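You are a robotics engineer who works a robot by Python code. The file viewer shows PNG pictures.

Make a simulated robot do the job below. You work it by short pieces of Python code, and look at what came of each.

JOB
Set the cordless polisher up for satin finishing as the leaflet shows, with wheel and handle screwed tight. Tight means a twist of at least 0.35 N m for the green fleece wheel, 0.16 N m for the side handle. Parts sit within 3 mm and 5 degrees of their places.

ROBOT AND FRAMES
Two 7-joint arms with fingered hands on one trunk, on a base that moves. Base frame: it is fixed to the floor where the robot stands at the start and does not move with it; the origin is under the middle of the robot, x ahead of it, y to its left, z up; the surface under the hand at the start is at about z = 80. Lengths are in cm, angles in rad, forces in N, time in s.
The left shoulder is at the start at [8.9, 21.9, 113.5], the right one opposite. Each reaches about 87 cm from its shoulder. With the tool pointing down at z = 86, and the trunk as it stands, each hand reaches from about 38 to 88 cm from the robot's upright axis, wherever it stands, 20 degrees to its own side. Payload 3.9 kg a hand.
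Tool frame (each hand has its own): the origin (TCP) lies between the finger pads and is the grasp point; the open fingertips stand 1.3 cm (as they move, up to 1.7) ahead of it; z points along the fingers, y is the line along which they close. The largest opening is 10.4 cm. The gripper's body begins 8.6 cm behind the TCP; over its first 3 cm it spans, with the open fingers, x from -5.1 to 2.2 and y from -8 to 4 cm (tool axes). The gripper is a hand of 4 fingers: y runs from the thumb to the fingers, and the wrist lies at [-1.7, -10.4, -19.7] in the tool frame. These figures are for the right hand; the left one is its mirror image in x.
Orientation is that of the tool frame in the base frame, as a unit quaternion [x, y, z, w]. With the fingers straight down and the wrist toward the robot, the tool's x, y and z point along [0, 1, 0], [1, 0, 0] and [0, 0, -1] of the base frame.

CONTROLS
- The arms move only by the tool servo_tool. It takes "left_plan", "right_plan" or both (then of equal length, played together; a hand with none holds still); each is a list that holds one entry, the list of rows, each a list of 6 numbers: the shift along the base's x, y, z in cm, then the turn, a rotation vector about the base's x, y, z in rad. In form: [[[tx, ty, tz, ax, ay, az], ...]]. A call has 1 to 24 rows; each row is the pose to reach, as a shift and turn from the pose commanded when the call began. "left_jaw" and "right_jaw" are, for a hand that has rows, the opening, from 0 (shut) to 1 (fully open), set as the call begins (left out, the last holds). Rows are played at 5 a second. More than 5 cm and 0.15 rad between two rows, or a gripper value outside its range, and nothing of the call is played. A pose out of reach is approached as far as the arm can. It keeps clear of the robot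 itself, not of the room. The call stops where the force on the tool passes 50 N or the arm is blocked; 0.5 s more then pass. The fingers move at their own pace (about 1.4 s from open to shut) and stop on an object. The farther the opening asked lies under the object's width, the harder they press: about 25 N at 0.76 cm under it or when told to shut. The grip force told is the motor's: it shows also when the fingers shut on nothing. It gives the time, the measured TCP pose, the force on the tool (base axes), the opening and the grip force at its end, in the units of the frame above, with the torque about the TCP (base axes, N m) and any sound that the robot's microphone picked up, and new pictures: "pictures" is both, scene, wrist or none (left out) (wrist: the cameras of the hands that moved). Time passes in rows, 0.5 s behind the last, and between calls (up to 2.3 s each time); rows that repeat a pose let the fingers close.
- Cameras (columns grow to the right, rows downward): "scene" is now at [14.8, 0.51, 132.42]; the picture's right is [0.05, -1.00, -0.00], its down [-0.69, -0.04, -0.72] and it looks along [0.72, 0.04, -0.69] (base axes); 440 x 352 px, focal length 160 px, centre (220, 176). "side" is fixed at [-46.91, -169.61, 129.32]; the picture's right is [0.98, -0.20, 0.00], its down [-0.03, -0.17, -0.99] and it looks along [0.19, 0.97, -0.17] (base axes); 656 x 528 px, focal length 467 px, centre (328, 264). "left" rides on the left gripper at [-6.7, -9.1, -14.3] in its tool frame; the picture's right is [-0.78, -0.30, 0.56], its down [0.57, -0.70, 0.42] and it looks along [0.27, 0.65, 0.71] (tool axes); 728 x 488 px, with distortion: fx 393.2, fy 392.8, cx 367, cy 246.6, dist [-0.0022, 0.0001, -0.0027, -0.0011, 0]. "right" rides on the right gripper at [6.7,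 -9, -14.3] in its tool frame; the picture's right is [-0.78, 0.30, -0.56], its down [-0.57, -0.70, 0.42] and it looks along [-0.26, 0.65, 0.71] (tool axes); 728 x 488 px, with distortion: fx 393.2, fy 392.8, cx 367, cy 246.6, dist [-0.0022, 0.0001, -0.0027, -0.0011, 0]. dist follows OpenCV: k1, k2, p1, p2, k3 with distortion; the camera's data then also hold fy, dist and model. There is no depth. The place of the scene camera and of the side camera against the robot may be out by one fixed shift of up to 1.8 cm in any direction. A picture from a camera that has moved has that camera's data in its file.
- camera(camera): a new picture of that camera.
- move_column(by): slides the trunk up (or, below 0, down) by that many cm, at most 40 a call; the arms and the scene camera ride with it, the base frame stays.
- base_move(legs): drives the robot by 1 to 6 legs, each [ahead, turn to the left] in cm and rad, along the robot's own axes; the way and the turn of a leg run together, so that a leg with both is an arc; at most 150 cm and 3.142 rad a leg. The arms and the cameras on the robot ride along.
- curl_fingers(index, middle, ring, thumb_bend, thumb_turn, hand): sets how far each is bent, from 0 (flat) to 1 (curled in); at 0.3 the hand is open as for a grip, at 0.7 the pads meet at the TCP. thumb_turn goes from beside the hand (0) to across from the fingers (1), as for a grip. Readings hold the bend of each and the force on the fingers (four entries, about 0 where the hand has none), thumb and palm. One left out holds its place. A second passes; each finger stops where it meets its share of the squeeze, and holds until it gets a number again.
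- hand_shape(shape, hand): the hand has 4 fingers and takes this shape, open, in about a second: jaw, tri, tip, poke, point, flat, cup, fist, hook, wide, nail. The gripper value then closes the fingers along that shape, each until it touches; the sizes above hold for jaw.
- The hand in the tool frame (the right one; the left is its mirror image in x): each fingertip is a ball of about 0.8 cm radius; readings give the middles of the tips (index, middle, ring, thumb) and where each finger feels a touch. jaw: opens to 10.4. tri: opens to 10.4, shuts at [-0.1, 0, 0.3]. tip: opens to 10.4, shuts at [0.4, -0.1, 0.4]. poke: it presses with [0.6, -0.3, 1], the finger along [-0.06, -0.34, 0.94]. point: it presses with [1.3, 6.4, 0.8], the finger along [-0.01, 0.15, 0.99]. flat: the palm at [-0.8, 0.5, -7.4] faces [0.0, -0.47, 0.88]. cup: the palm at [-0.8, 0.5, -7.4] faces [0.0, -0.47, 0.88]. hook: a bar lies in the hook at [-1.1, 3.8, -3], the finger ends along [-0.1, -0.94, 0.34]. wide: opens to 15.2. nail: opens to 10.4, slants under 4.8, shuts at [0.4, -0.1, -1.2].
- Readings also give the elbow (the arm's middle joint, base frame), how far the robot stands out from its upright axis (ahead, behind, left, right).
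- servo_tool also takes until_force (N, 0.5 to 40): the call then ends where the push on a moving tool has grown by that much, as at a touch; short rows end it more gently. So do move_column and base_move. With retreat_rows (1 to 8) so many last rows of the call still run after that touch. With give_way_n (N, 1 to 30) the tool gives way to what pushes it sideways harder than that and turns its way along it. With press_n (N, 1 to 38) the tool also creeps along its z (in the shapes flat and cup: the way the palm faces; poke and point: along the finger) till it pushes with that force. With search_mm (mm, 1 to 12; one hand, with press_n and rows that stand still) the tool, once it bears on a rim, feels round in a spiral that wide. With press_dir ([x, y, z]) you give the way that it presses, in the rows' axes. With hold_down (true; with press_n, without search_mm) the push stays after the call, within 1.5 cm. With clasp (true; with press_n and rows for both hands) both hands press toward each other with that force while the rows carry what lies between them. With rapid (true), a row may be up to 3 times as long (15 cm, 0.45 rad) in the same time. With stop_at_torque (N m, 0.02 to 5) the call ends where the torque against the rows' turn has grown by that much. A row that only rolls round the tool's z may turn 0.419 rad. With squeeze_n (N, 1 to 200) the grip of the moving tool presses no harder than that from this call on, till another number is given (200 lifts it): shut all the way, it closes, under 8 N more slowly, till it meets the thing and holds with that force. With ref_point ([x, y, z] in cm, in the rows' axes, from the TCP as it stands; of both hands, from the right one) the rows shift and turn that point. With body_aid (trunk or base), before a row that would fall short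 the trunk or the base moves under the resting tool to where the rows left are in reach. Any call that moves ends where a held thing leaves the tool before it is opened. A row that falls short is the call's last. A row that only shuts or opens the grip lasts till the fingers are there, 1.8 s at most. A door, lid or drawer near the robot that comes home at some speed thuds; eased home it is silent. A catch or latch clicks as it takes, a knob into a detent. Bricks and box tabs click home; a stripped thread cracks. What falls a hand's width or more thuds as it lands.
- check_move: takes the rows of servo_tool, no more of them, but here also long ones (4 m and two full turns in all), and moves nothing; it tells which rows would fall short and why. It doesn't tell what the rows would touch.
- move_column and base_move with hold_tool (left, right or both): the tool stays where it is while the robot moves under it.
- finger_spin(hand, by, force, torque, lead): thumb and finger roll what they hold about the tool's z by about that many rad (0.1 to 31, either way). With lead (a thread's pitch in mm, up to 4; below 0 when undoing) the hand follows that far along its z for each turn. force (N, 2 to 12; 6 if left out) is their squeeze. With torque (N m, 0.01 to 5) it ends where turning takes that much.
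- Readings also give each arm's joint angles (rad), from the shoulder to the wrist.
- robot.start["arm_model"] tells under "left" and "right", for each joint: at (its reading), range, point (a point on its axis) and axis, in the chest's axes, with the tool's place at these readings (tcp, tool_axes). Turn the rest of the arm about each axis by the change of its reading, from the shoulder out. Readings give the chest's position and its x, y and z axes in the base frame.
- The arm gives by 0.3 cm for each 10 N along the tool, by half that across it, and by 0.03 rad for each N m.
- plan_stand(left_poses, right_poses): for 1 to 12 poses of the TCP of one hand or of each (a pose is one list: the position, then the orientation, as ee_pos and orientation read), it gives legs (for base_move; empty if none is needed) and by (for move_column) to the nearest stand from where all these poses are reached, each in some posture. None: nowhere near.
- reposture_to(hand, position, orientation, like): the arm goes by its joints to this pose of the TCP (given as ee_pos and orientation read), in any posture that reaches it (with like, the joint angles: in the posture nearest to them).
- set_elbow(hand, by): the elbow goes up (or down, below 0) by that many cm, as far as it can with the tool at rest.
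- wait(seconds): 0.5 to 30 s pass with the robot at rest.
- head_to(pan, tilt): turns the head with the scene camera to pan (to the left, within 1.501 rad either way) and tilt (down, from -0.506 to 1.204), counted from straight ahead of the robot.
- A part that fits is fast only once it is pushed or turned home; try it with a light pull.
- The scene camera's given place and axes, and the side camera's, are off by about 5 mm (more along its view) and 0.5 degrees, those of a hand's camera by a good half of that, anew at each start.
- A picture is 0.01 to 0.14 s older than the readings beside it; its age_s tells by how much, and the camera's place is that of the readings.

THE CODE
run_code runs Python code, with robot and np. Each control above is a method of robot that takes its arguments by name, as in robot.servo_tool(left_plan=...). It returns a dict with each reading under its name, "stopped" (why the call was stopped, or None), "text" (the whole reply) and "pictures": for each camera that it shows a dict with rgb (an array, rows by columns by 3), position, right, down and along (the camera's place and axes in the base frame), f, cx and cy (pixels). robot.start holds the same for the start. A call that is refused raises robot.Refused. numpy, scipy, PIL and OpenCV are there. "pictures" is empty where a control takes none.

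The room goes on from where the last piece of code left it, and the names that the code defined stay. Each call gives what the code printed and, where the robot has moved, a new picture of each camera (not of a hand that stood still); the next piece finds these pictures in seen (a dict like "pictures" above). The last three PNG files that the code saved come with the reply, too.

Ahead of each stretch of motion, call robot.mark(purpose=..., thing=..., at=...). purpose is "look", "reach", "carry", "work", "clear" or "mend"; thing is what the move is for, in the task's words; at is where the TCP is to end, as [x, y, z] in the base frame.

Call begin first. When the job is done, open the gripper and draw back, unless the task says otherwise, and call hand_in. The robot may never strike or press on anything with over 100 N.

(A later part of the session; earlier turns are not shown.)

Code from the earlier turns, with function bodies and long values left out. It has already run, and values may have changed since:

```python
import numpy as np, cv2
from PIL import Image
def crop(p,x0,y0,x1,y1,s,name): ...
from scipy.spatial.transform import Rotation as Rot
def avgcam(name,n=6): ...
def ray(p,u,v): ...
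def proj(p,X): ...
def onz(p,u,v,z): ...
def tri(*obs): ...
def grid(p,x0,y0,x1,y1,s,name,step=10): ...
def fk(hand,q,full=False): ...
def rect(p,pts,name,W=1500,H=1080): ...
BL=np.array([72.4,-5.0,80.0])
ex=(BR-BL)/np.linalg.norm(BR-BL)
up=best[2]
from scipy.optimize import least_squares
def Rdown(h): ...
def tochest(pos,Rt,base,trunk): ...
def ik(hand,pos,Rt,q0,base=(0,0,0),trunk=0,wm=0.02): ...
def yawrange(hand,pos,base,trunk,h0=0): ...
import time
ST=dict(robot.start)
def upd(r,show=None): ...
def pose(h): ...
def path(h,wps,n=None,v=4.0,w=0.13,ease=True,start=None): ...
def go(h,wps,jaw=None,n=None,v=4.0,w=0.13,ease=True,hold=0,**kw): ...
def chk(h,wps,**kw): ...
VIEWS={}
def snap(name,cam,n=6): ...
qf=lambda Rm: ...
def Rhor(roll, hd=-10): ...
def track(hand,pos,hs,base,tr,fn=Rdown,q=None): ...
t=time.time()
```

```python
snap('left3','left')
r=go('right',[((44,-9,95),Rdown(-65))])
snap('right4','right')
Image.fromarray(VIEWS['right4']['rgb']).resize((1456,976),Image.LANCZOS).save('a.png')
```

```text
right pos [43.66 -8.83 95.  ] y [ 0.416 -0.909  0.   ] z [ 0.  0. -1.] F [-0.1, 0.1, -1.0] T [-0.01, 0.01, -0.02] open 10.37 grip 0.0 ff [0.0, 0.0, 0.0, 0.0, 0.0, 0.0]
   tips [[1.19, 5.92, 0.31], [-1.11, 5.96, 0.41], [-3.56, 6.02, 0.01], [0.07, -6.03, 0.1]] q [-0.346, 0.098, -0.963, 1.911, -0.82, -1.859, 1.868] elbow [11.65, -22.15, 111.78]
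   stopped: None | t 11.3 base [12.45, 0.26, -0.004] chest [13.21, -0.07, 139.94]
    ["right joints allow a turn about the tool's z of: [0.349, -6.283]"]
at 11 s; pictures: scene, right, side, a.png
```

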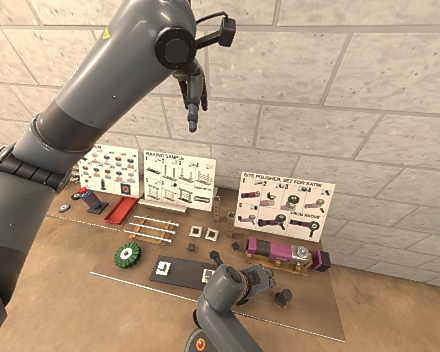

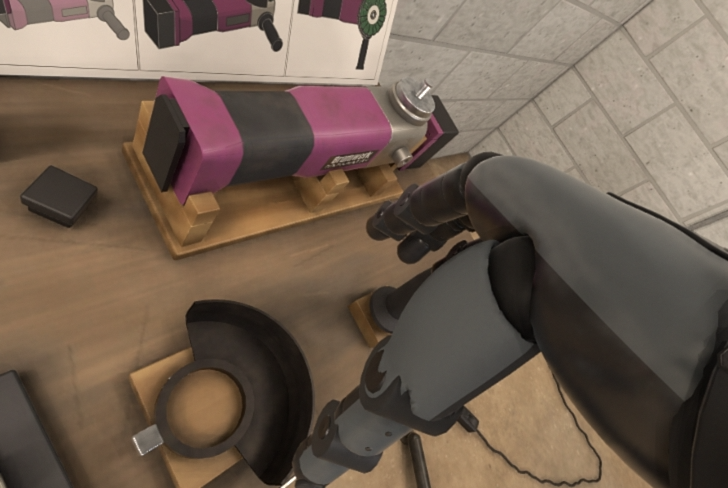

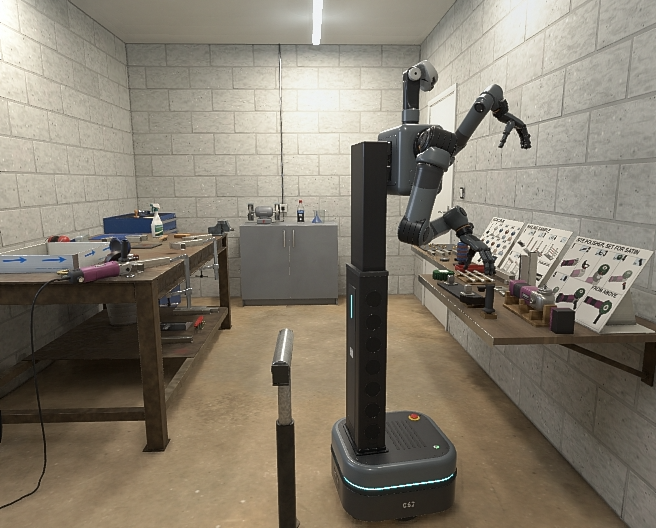

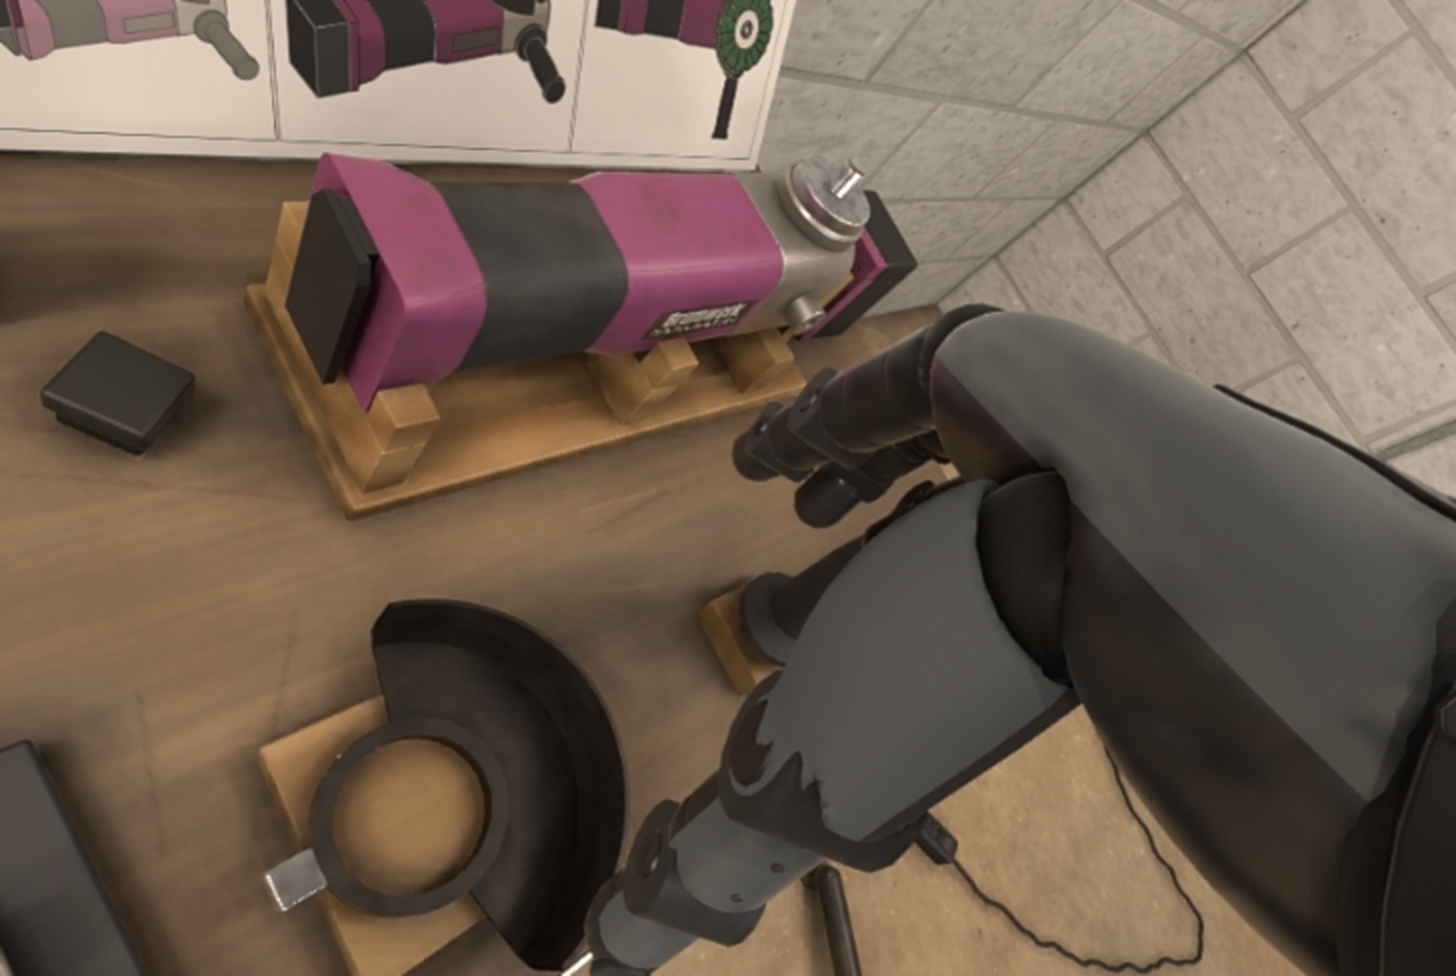

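```python
def ortho(p,O,ex,ey,W,H,res):
    xs=(np.arange(W)+.0)*res;ys=(np.arange(H)+.0)*res
    X=O+xs[None,:,None]*ex+ys[:,None,None]*ey
    Xf=X.reshape(-1,3);uv=proj(p,Xf);ok=((Xf-p['position'])@p['along']>1)
    uv[~ok]=-100;uv=uv.reshape(H,W,2).astype(np.float32)
    im=cv2.remap(p['rgb'],uv[...,0],uv[...,1],cv2.INTER_CUBIC)
    m=cv2.remap(handmask(p),uv[...,0],uv[...,1],cv2.INTER_NEAREST)
    return im,m
def handmask(p):
    H,W=p['rgb'].shape[:2];m=np.full((H,W),255,np.uint8);m[:2]=0;m[-2:]=0;m[:,:2]=0;m[:,-2:]=0
    if p['cam'] in('left','right'):
        poly=np.array([[270,488],[300,400],[355,330],[390,270],[355,235],[365,195],[470,140],[560,160],[728,230],[728,488],[600,488],[540,370],[400,470],[380,488]])
        if p['cam']=='left':poly[:,0]=734-poly[:,0]
        cv2.fillPoly(m,[poly],0)
    return m
sift=cv2.SIFT_create(contrastThreshold=0.01)
ez=np.array([0,0,1.])
planes={'leaf':(BL+30*up-0*ex,ex,-up,860,610,.05),'table':(np.array([75,25,80.]),np.array([0,-1.,0]),np.array([-1.,0,0]),1000,620,.07)}
hv=['right0','right1','right2','right3','right4','left0','left1','left2','left3']
ORT={}
def mk(names):
    for n in names:
        for k,pl in planes.items():ORT[n,k]=ortho(VIEWS[n],*pl)
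mk(hv)
def hp(im):
    g=cv2.cvtColor(im,cv2.COLOR_RGB2GRAY).astype(np.float32);g=cv2.GaussianBlur(g,(0,0),1.0);return g-cv2.GaussianBlur(g,(0,0),8)
def tracks_plane(k,names,hw=22,sr=22,thr=.88,step=26):
    O,ex_,ey_,W,H,res=planes[k];G={n:hp(ORT[n,k][0]) for n in names};M={n:cv2.erode(ORT[n,k][1],np.ones((2*hw+9,2*hw+9),np.uint8)) for n in names};T=[]
    for y in range(hw+sr,H-hw-sr,step):
        for x in range(hw+sr,W-hw-sr,step):
            vis=[n for n in names if M[n][y,x]]
            if len(vis)<2:continue
            X=O+x*res*ex_+y*res*ey_
            ref=min(vis,key=lambda n:np.linalg.norm(VIEWS[n]['position']-X))
            t=G[ref][y-hw:y+hw+1,x-hw:x+hw+1]
            gx,gy=np.gradient(t);ev=np.linalg.eigvalsh([[np.mean(gx*gx),np.mean(gx*gy)],[np.mean(gx*gy),np.mean(gy*gy)]])
            if ev[0]<(1.0 if k=='leaf' else 0.03) or ev[0]<0.2*ev[1]:continue
            obs=[(ref,*proj(VIEWS[ref],X)[0])]
            for n in vis:
                if n==ref:continue
                c=cv2.matchTemplate(G[n][y-hw-sr:y+hw+sr+1,x-hw-sr:x+hw+sr+1],t,cv2.TM_CCOEFF_NORMED)
                j,i=np.unravel_index(c.argmax(),c.shape)
                if c[j,i]<(thr if k=='leaf' else .7) or min(i,j)==0 or max(i,j)==2*sr:continue
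                dx=.5*(c[j,i-1]-c[j,i+1])/(c[j,i-1]-2*c[j,i]+c[j,i+1]);dy=.5*(c[j-1,i]-c[j+1,i])/(c[j-1,i]-2*c[j,i]+c[j+1,i])
                Xn=O+(x+i-sr+dx)*res*ex_+(y+j-sr+dy)*res*ey_
                obs.append((n,*proj(VIEWS[n],Xn)[0]))
            if len(obs)>=2:T.append((k,X,obs))
    return T
TL_=tracks_plane('leaf',hv);TT_=tracks_plane('table',hv)
from collections import Counter
for T in(TL_,TT_):print(len(T),Counter(o[0] for t in T for o in t[2]))
Image.fromarray(np.hstack([np.vstack([ORT['right0','table'][0],ORT['right3','table'][0]]),np.vstack([ORT['right4','table'][0],ORT['left0','table'][0]])])).save('a.png')
grid(VIEWS['right4'],110,280,330,488,6,'b.png',10)
grid(VIEWS['right3'],0,300,160,488,6,'c.png',10)
```

```text
230 Counter({'right2': 220, 'right0': 210, 'right1': 210, 'left1': 162, 'right3': 143, 'left3': 97, 'left2': 92, 'left0': 75, 'right4': 20})
152 Counter({'left1': 130, 'left0': 121, 'left3': 50, 'left2': 47, 'right4': 40, 'right3': 38, 'right0': 19, 'right1': 19, 'right2': 1})
at 11 s; pictures: a.png, b.png, c.png
```

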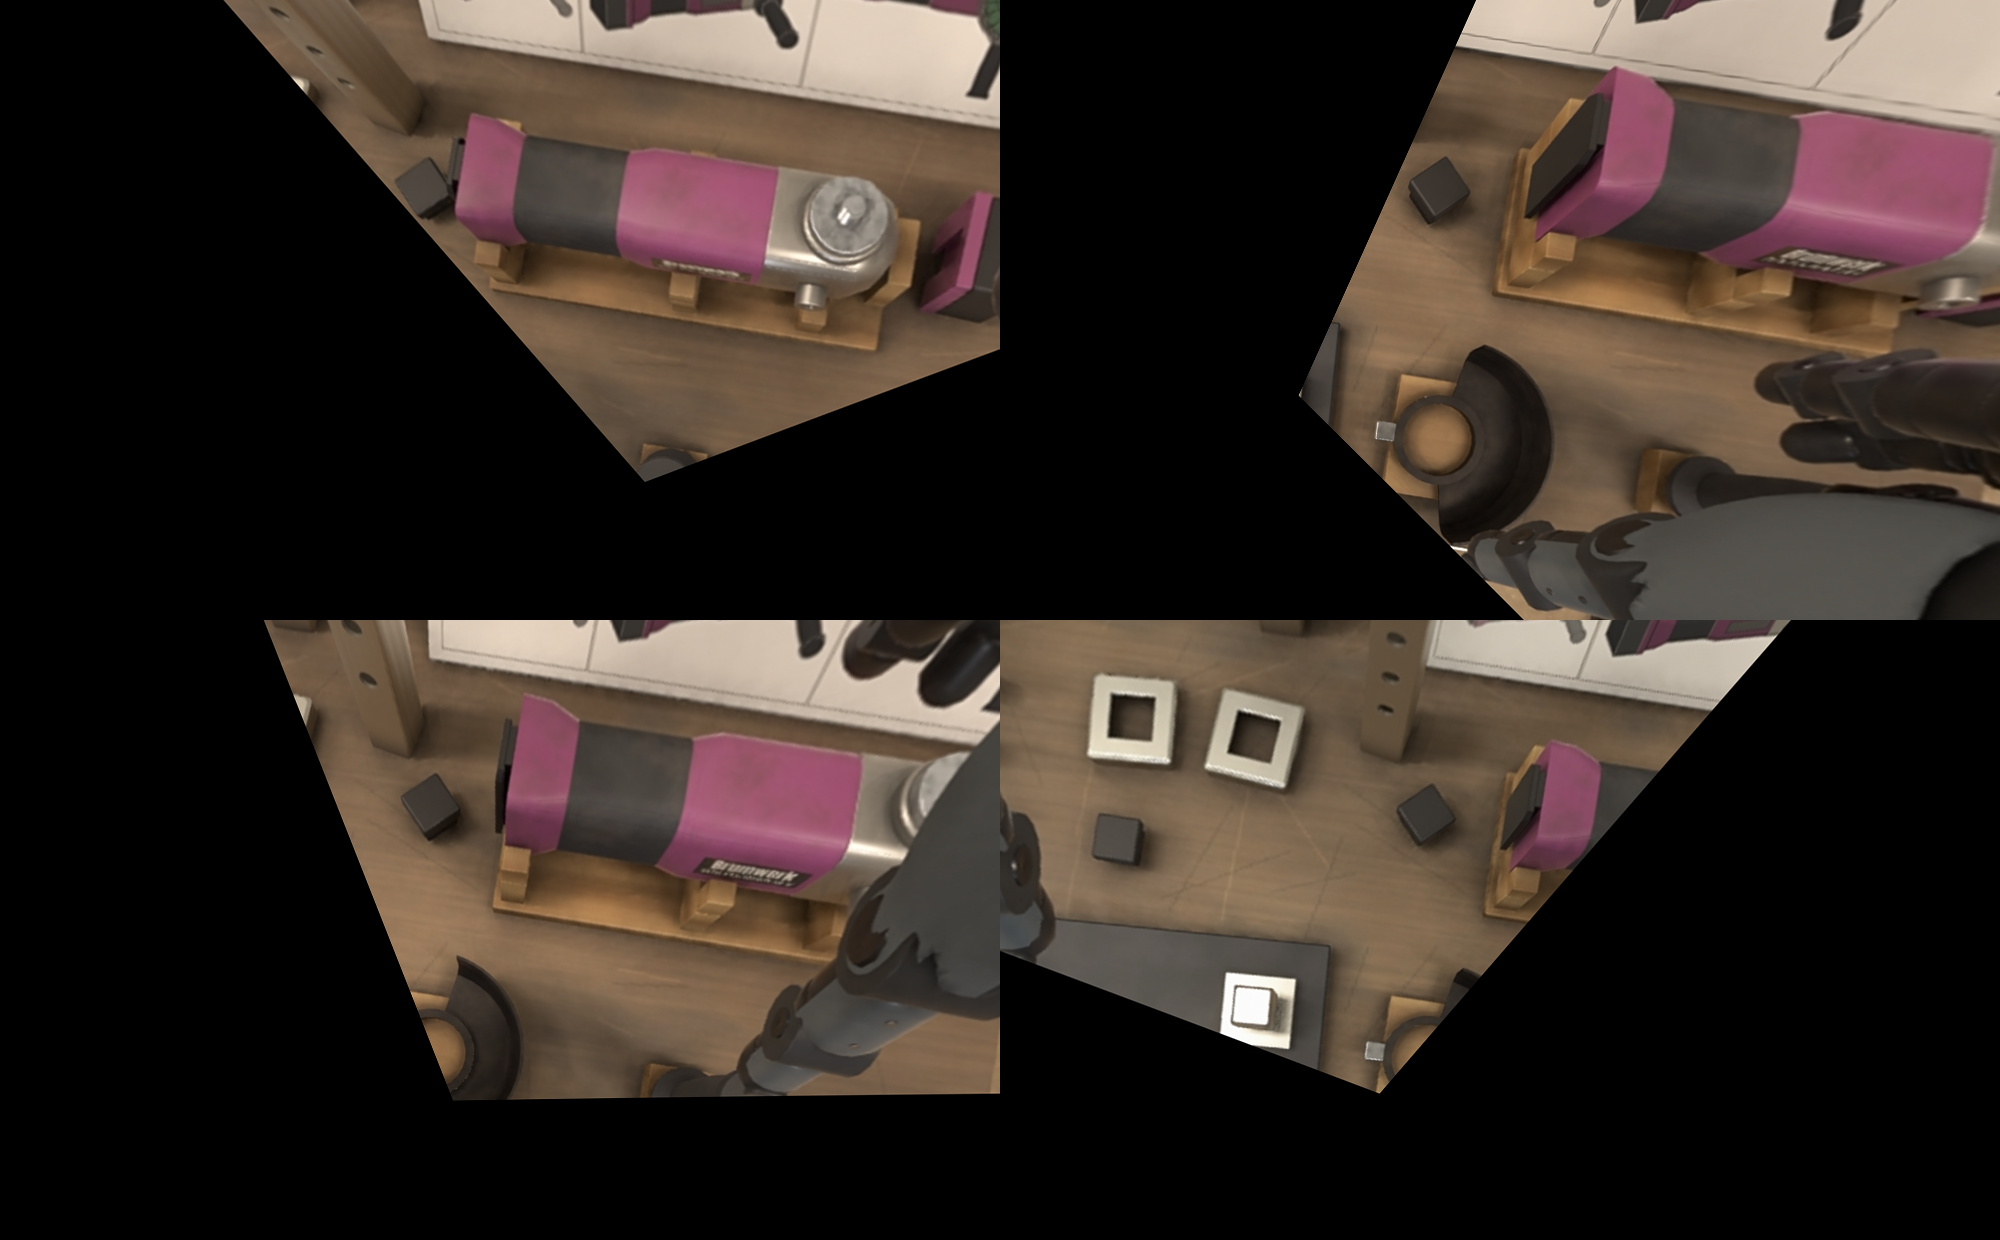

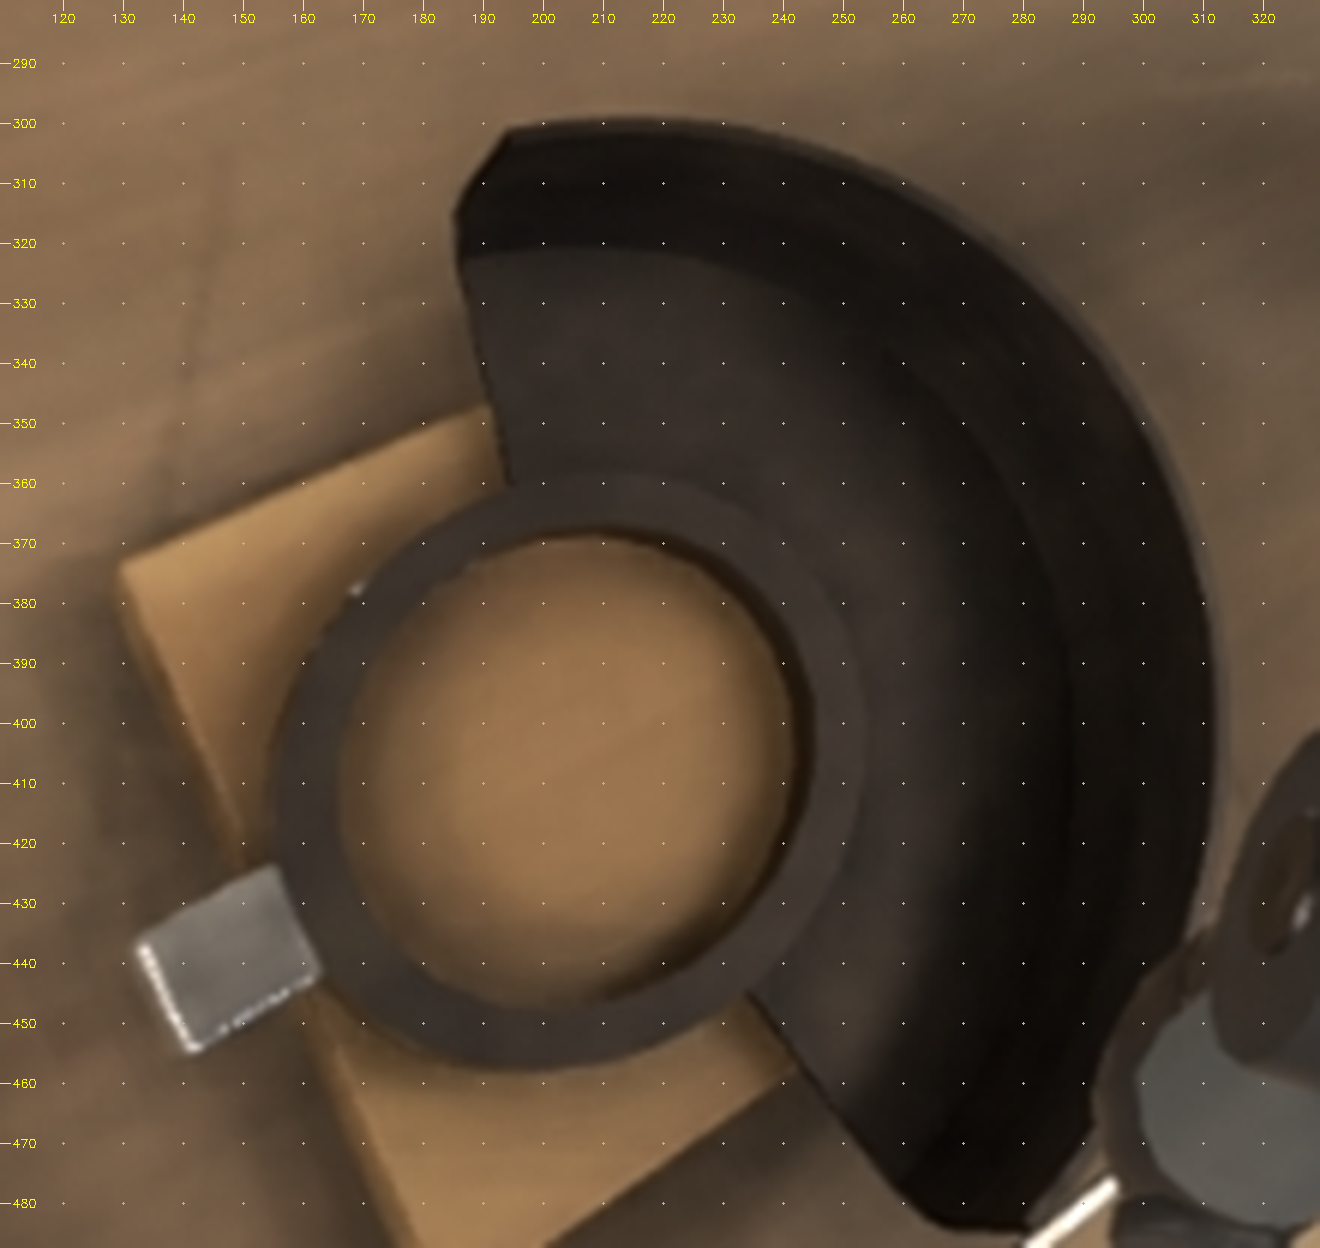

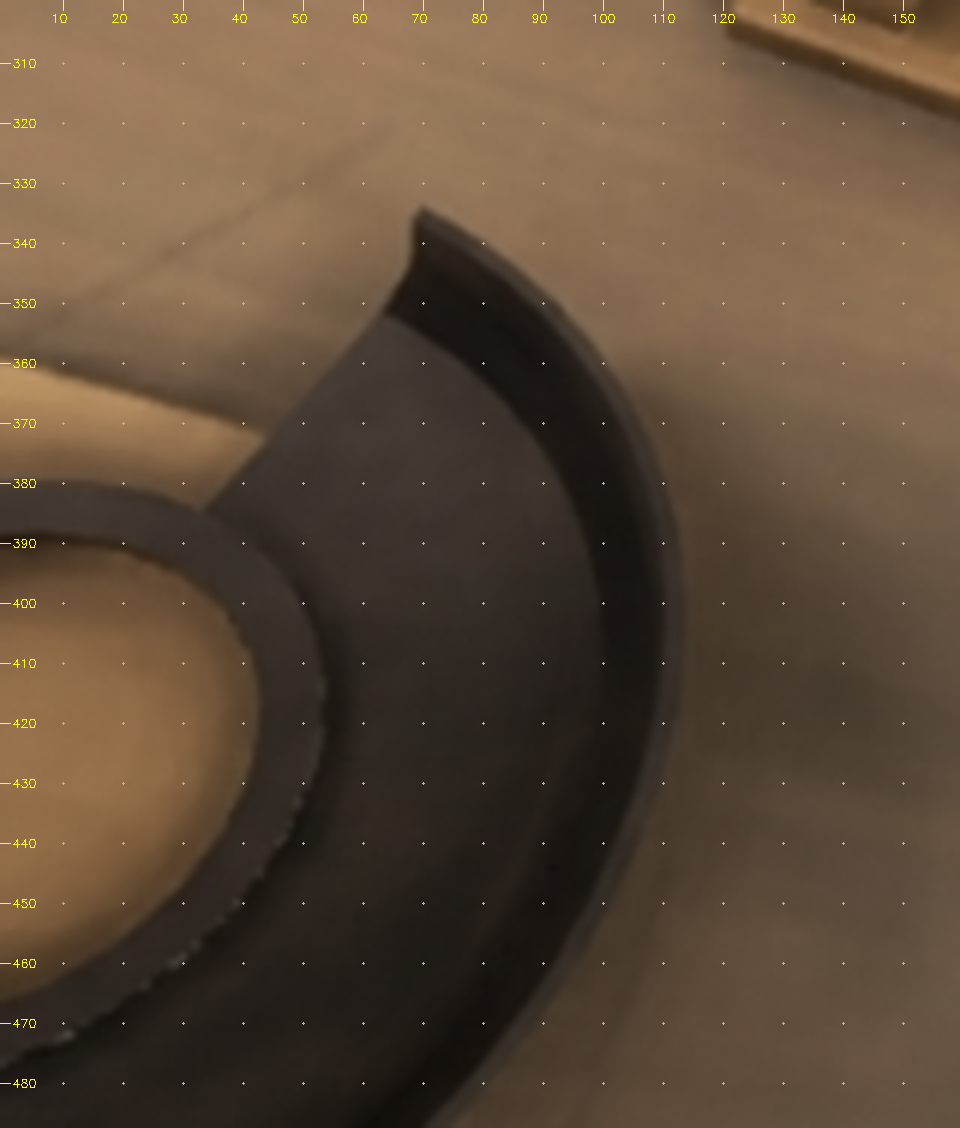

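```python
for n in hv:
    p=VIEWS[n];print(n,(p['Rt'].T@(p['position']-p['tcp'])).round(2),(p['Rt'].T@p['along']).round(4),(p['Rt'].T@p['right']).round(4))
RAW={}
def rawpose(n):
    if n not in RAW:
        p=VIEWS[n];Rm=np.c_[p['right'],p['down'],p['along']];U,_,Vt=np.linalg.svd(Rm);RAW[n]=(np.array(p['position'],float),U@Vt)
    return RAW[n]
def setpose(p,t,Rm):
    p['position']=t;p['right'],p['down'],p['along']=Rm[:,0],Rm[:,1],Rm[:,2]
def campose(n,m,d):
    t,Rm=rawpose(n)
    return t+Rm@m[:3]+d[:3],Rot.from_rotvec(d[3:]).as_matrix()@Rm@Rot.from_rotvec(m[3:]).as_matrix()
MOUNT={'left':np.zeros(6),'right':np.zeros(6)};DV={}
def BA(names,tracks,sp=0.12,sr=0.002,verbose=True):
    from scipy.sparse import lil_matrix
    nv=len(names);idx={n:i for i,n in enumerate(names)}
    ob={n:([],[]) for n in names}
    for j,(k,X,obs) in enumerate(tracks):
        for n,u,v in obs:
            if n in ob:ob[n][0].append(j);ob[n][1].append((u,v))
    X0=np.array([t[1] for t in tracks])
    def unpack(x):return {'left':x[:6],'right':x[6:12]},x[12:12+6*nv].reshape(nv,6),x[12+6*nv:].reshape(-1,3)
    def f(x):
        M,D,X=unpack(x);out=[]
        for n in names:
            p=dict(VIEWS[n]);setpose(p,*campose(n,M[p['cam']],D[idx[n]]))
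            if ob[n][0]:
                e=(proj(p,X[ob[n][0]])-np.array(ob[n][1]))/0.4
                e=e*np.sqrt(np.log1p(e*e+1e-9)/(e*e+1e-9))
                out.append(e.ravel())
        out.append((x[:12].reshape(2,6)/np.r_[[.25]*3,[.005]*3]).ravel())
        out.append((D/np.r_[[sp]*3,[sr]*3]).ravel());out.append(((X-X0)/5).ravel())
        return np.concatenate(out)
    x0=np.r_[MOUNT['left'],MOUNT['right'],np.concatenate([DV.get(n,np.zeros(6)) for n in names]),X0.ravel()]
    m=len(f(x0));S=lil_matrix((m,len(x0)),dtype=int);r=0
    for n in names:
        c=0 if VIEWS[n]['cam']=='left' else 6
        for j in ob[n][0]:
            S[r:r+2,c:c+6]=1;S[r:r+2,12+6*idx[n]:18+6*idx[n]]=1;S[r:r+2,12+6*nv+3*j:15+6*nv+3*j]=1;r+=2
    for i in range(len(x0)):S[r+i,i]=1
    from scipy.optimize._numdiff import approx_derivative,group_columns
    from scipy.sparse.linalg import spsolve
    from scipy.sparse import diags
    S=S.tocsr();g=group_columns(S);x=x0;lam=1e-4;c0=np.sum(f(x)**2)
    for it in range(60):
        J=approx_derivative(f,x,method='2-point',sparsity=(S,g),abs_step=1e-6);rr=f(x);H=(J.T@J).tocsc()
        for k in range(8):
            dx=spsolve(H+lam*diags(H.diagonal()).tocsc(),-J.T@rr);c1=np.sum(f(x+dx)**2)
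            if c1<c0:lam=max(lam/10,1e-9);break
            lam*=10
        if c1>=c0:break
        x=x+dx;done=c0-c1<1e-2;c0=c1
        if done:break
    M,D,X=unpack(x);MOUNT.update(M)
    for n in names:
        DV[n]=D[idx[n]];setpose(VIEWS[n],*campose(n,M[VIEWS[n]['cam']],DV[n]))
        if verbose and ob[n][0]:
            e=np.linalg.norm(proj(VIEWS[n],X[ob[n][0]])-np.array(ob[n][1]),axis=1);print(n,len(e),'med err',np.median(e).round(2),'d',DV[n][:3].round(2),DV[n][3:].round(4))
    print('cost',c0,'it',it,{k:v.round(4) for k,v in M.items()});return X
t=time.time();X=BA(hv,TL_+TT_);print(time.time()-t)
Xl=X[:len(TL_)];c=np.median(Xl,0);n_=np.linalg.svd(Xl-Xl.mean(0))[2][2];print('leaf normal',n_,np.std((Xl-c)@n_))
print('table z',np.percentile(X[len(TL_):,2],[10,25,50,75,90]))
```

```text
right0 [  6.73  -9.07 -14.31] [-0.2653  0.6481  0.7139] [-0.7759  0.296  -0.557 ]
right1 [  6.61  -9.1  -14.27] [-0.264   0.6479  0.7144] [-0.7754  0.2979 -0.5567]
right2 [  6.69  -9.11 -14.31] [-0.2654  0.6475  0.7143] [-0.776   0.2964 -0.5569]
right3 [  6.65  -9.16 -14.3 ] [-0.2636  0.6503  0.7124] [-0.7756  0.2962 -0.5575]
right4 [  6.65  -9.02 -14.3 ] [-0.2645  0.6487  0.7137] [-0.7758  0.2965 -0.5571]
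left0 [ -6.67  -9.27 -14.22] [0.2664 0.6485 0.7131] [-0.7751 -0.2956  0.5584]
left1 [ -6.76  -9.17 -14.04] [0.2658 0.6489 0.713 ] [-0.7749 -0.296   0.5584]
left2 [ -6.71  -9.14 -14.07] [0.2641 0.6505 0.7121] [-0.7766 -0.2946  0.557 ]
left3 [ -6.54  -9.06 -14.19] [0.2659 0.6486 0.7132] [-0.775  -0.2962  0.5583]
right0 229 med err 0.04 d [-0.04 -0.02 -0.05] [0.0003 0.0003 0.0007]
right1 229 med err 0.04 d [-0.03 -0.    0.11] [ 0.0002 -0.0004 -0.0003]
right2 221 med err 0.04 d [ 0.09 -0.02 -0.07] [ 0.0002 -0.      0.0007]
right3 181 med err 0.05 d [-0.05  0.05 -0.02] [-0.0006  0.0004 -0.001 ]
right4 60 med err 0.09 d [ 0.02  0.01 -0.01] [ 0.0001 -0.0004  0.0003]
left0 196 med err 0.06 d [ 0.11 -0.07 -0.12] [-0.0005 -0.0006 -0.0004]
left1 292 med err 0.05 d [0.02 0.02 0.12] [-0.0004 -0.0001  0.0004]
left2 139 med err 0.04 d [-0.07  0.05  0.03] [ 0.0007  0.0013 -0.0004]
left3 147 med err 0.05 d [-0.03 -0.03 -0.01] [-0.0002 -0.0003 -0.    ]
cost 308.68613582184884 it 32 {'left': array([ 0.0202, -0.1915, -0.0173,  0.002 ,  0.0048,  0.    ]), 'right': array([-1.858e-01,  1.547e-01,  1.200e-02,  2.500e-03, -2.100e-03,
        1.000e-04])}
1.5814862251281738
leaf normal [-0.85437819  0.13482893  0.50185562] 0.043044404785695725
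table z [79.48264637 79.57261077 80.044918   80.78124824 81.28629811]
at 11 s; pictures: none, as the robot has not moved
```

```python
V=VIEWS
def T3(*obs):return tri(*[(V[n],u,v) for n,u,v in obs])
print('tab',T3(('right4',132,436),('left0',682.5,447)),T3(('right4',141.5,455),('left0',692,461.5)),T3(('right4',163,441.5),('left0',706,457)),T3(('right4',155.5,423.5),('left0',697,443)))
print('hood top end',T3(('right4',194,300.5),('right3',70,333.5)))
print('hood floor end',T3(('right4',186.5,322.5),('right3',63.5,351.5)))
print('hood mid end',T3(('right4',185,315),('right3',68,343)))
print('junction',T3(('right4',194.5,360),('right3',33.5,384.5)))
print('block',T3(('right4',129.5,373.5),('left0',672.5,404.5)))
def circ(c,r,ax=ez,a0=0,a1=360,n=90):
    ax=np.array(ax,float);ax/=np.linalg.norm(ax);e1=np.cross(ax,[0,0,1.]) if abs(ax[2])<.9 else np.array([1.,0,0])-ax*ax[0];e1/=np.linalg.norm(e1);e2=np.cross(ax,e1)
    a=np.radians(np.linspace(a0,a1,n));return np.array(c)+r*(np.cos(a)[:,None]*e1+np.sin(a)[:,None]*e2)
def over(p,box,s,name,curves=(),pts=(),gam=1.0,step=10):
    x0,y0,x1,y1=box;q=dict(p);q['rgb']=(255*(p['rgb']/255.)**gam).astype(np.uint8)
    grid(q,x0,y0,x1,y1,s,name,step);im=np.array(Image.open(name))
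    cols=[(255,0,0),(0,255,0),(0,160,255),(255,255,0),(255,0,255)]
    for i,c in enumerate(curves):
        uv=(proj(p,c)-[x0,y0]+.5)*s-.5;cv2.polylines(im,[np.round(uv*16).astype(np.int32)],False,cols[i%5],1,cv2.LINE_AA,4)
    for c in pts:
        uv=(proj(p,c)[0]-[x0,y0]+.5)*s;cv2.drawMarker(im,tuple(int(a) for a in uv),(255,0,0),cv2.MARKER_CROSS,10,1)
    Image.fromarray(im).save(name);return im
def tipcurves(p):
    out=[]
    for t in p['tips']:
        c=p['tcp']+p['Rt']@t;out.append(circ(c,.8,c-p['position']))
    return out
over(V['right4'],(350,50,480,190),8,'a.png',gam=.8)
over(V['right0'],(170,335,300,455),9,'b.png',gam=.9)
over(V['right4'],(270,170,470,488),4,'c.png',tipcurves(V['right4']),gam=.6)
```

```text
tab (array([45.68, -1.09, 81.01]), [0.01, 0.01]) (array([44.51, -0.94, 81.22]), [0.02, 0.02]) (array([44.41, -2.01, 81.93]), [0.01, 0.01]) (array([45.49, -2.15, 82.23]), [0.01, 0.01])
hood top end (array([50.29, -7.06, 84.26]), [0.0, 0.0])
hood floor end (array([49.72, -6.91, 81.39]), [0.0, 0.0])
hood mid end (array([50.2 , -6.98, 81.8 ]), [0.05, 0.05])
junction (array([47.32, -6.04, 81.22]), [0.01, 0.01])
block (array([48.85, -2.76, 80.62]), [0.01, 0.01])
at 11 s; pictures: a.png, b.png, c.png
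```

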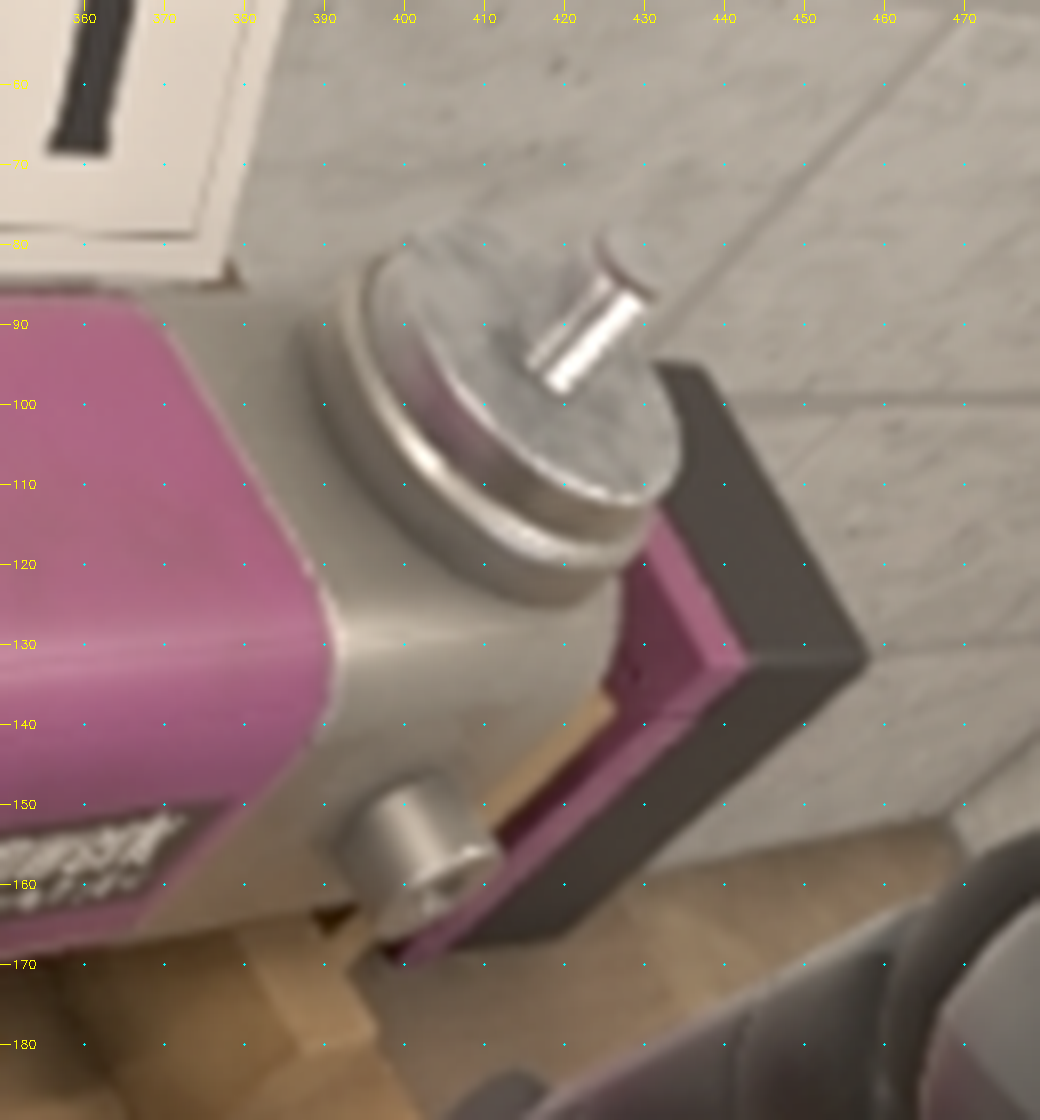

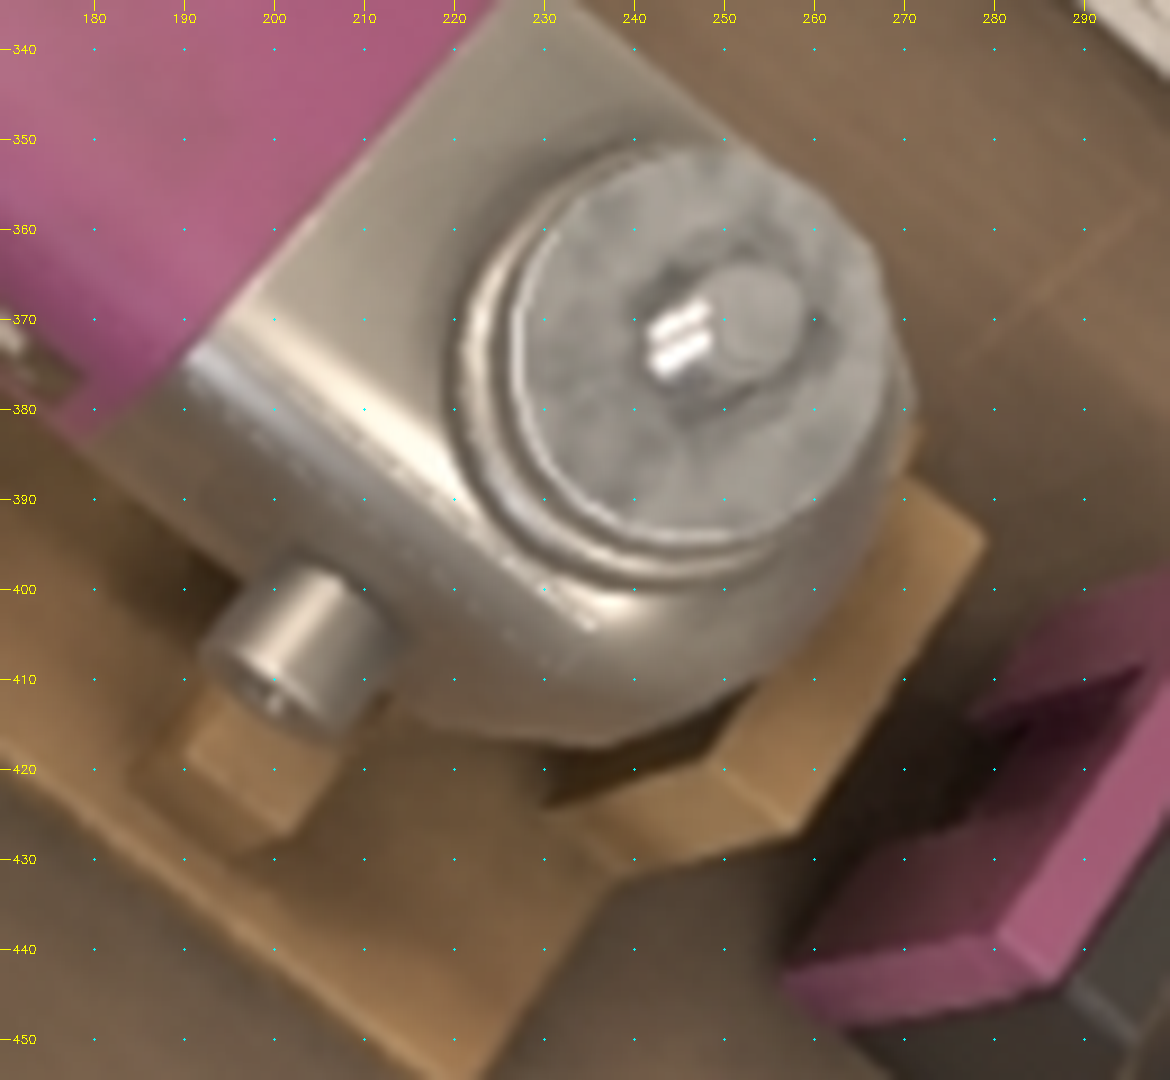

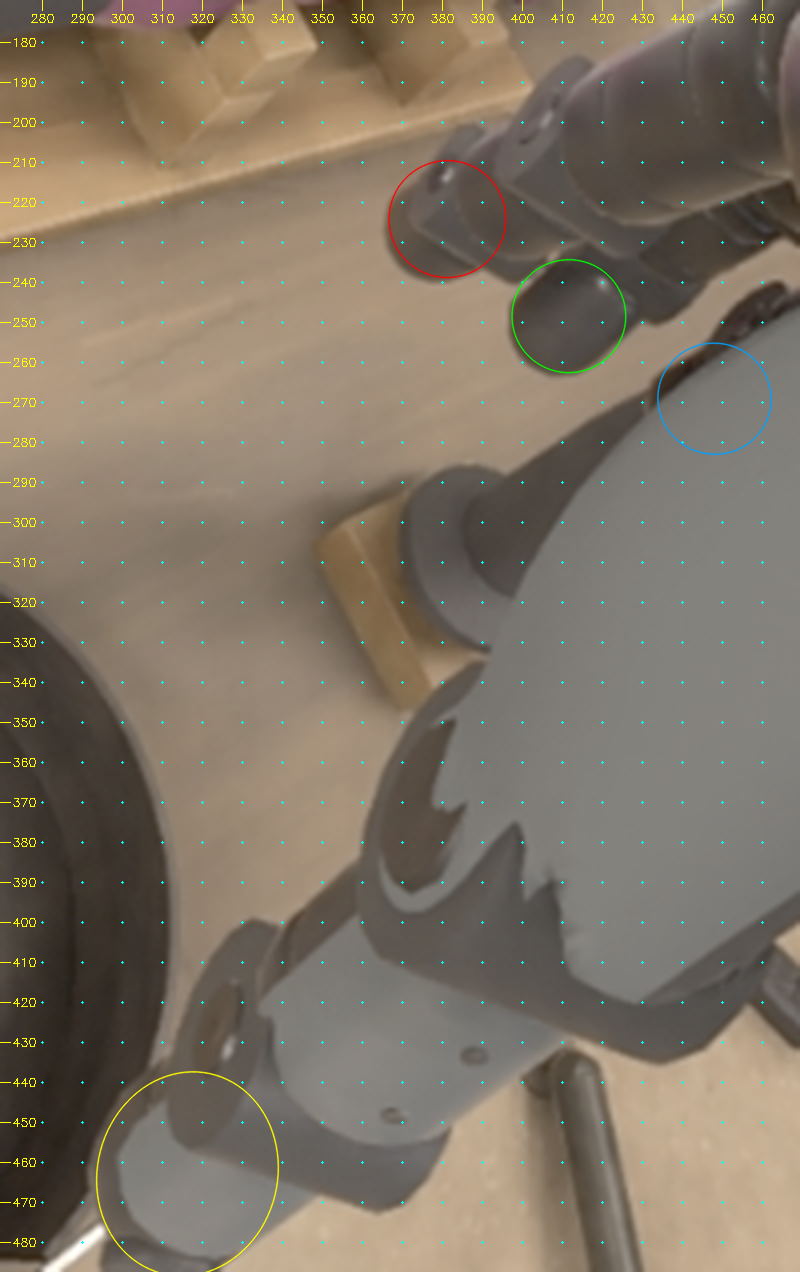

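```python
def fitcirc(groups,c0,ax=ez,share=True):
    """groups: list of (name,r0,dz0,[(view,u,v),..]); all circles share one axis through c0"""
    ax=np.array(ax,float);e1=np.cross(ax,[0,0,1.]) if abs(ax[2])<.9 else np.array([1.,0,0]);e1/=np.linalg.norm(e1);e2=np.cross(ax,e1)
    def f(x):
        out=[]
        for i,(nm,r0,z0,obs) in enumerate(groups):
            c=np.array(c0)+x[0]*e1+x[1]*e2+x[3+2*i]*ax;C=circ(c,x[2+2*i],ax,n=721)
            for n,u,v in obs:
                uv=proj(V[n],C);d=np.linalg.norm(uv-[u,v],axis=1);k=min(d.argmin(),719);t=uv[k+1]-uv[k];t/=np.linalg.norm(t);out.append(t[0]*(v-uv[k,1])-t[1]*(u-uv[k,0]))
            out+=[(x[2+2*i]-r0)/3,(x[3+2*i]-z0)/3]
        return out
    s=least_squares(f,np.r_[0,0,np.ravel([(g[1],g[2]) for g in groups])],diff_step=None,x_scale=.1);x=s.x;res={}
    for i,g in enumerate(groups):
        c=np.array(c0)+x[0]*e1+x[1]*e2+x[3+2*i]*ax;res[g[0]]=(c,x[2+2*i]);print(g[0],c.round(2),round(x[2+2*i],2))
    print('rms',np.sqrt(np.mean(np.square(s.fun))).round(2));return res
o=lambda n,L_:[(n,u,v) for u,v in L_]
G=fitcirc([('in',2.2,81.5,o('right4',[(207,366.7),(245.2,403),(165.7,411),(202,447.7),(230,373.5),(175,437),(180,379),(230,435.5)])+o('right3',[(5,388.3),(42.7,418),(30,394),(20,457),(0,466.3),(36,440)])),
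 ('out',2.8,81.5,o('right4',[(155.3,412),(200,458),(210,358.3),(254,403),(168.5,377.5),(230,447.5),(175,452)])+o('right3',[(5,379.2),(33.5,384.5),(53.5,417),(30,460),(10,472.5),(49.5,434)])),
 ('rim',5.9,84.2,o('right4',[(194,300.5),(215,298.7),(250,306),(280,323.5),(300,350),(314,400),(311,425)])+o('right3',[(70,333.5),(90,347),(105,366),(113.7,400),(108,432),(90,466),(75,484)]))],(44.5,-5.5,0))
Pq=fitcirc([('flange',2.1,92.5,o('right0',[(226.6,372),(247,394.7),(247,350.7),(267.8,372),(233,388.5),(262,388),(233,357),(262,357)])+o('right4',[(435,105),(428,112.5),(420,111),(410,104),(402,92),(401,82),(407,78)])),
 ('pin',.55,94.3,o('right0',[(253,363.6),(253,375.7),(247.3,370),(259,370)])+o('right4',[(424,79.5),(426,84.5),(431,87.5)])),
 ('collar',2.3,91.7,o('right0',[(221,374),(243,399.3),(228,392),(225,361)])+o('right4',[(392.5,89),(400,106),(412,117),(422,120)]))],(56,-31.5,0))
over(V['right4'],(110,280,330,488),5,'a.png',[circ(*G[k]) for k in G],gam=.6)
over(V['right4'],(370,60,460,180),9,'b.png',[circ(*Pq[k]) for k in Pq],gam=.9)
over(V['right0'],(170,335,300,455),9,'c.png',[circ(*Pq[k]) for k in Pq],gam=.9)
print('boss',T3(('right4',405.3,160.7),('right0',199,412.3)))
print('cradle',T3(('right4',176,256),('right3',122,301.5),('right0',11,299.5)),T3(('right4',402.5,192),('right0',220,456)))
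```

```text
in [44.48 -5.06 81.47] 2.4
out [44.48 -5.06 81.55] 2.96
rim [44.48 -5.06 84.19] 6.12
rms 0.51
flange [ 55.96 -31.73  91.58] 2.05
pin [ 55.96 -31.73  93.14] 0.56
collar [ 55.96 -31.73  90.79] 2.3
rms 0.54
boss (array([ 51.88, -30.29,  87.23]), [0.02, 0.02])
cradle (array([54.55, -9.35, 80.24]), [0.0, 0.13, 0.13]) (array([ 50.33, -35.75,  80.65]), [0.03, 0.03])
at 11 s; pictures: a.png, b.png, c.png
```

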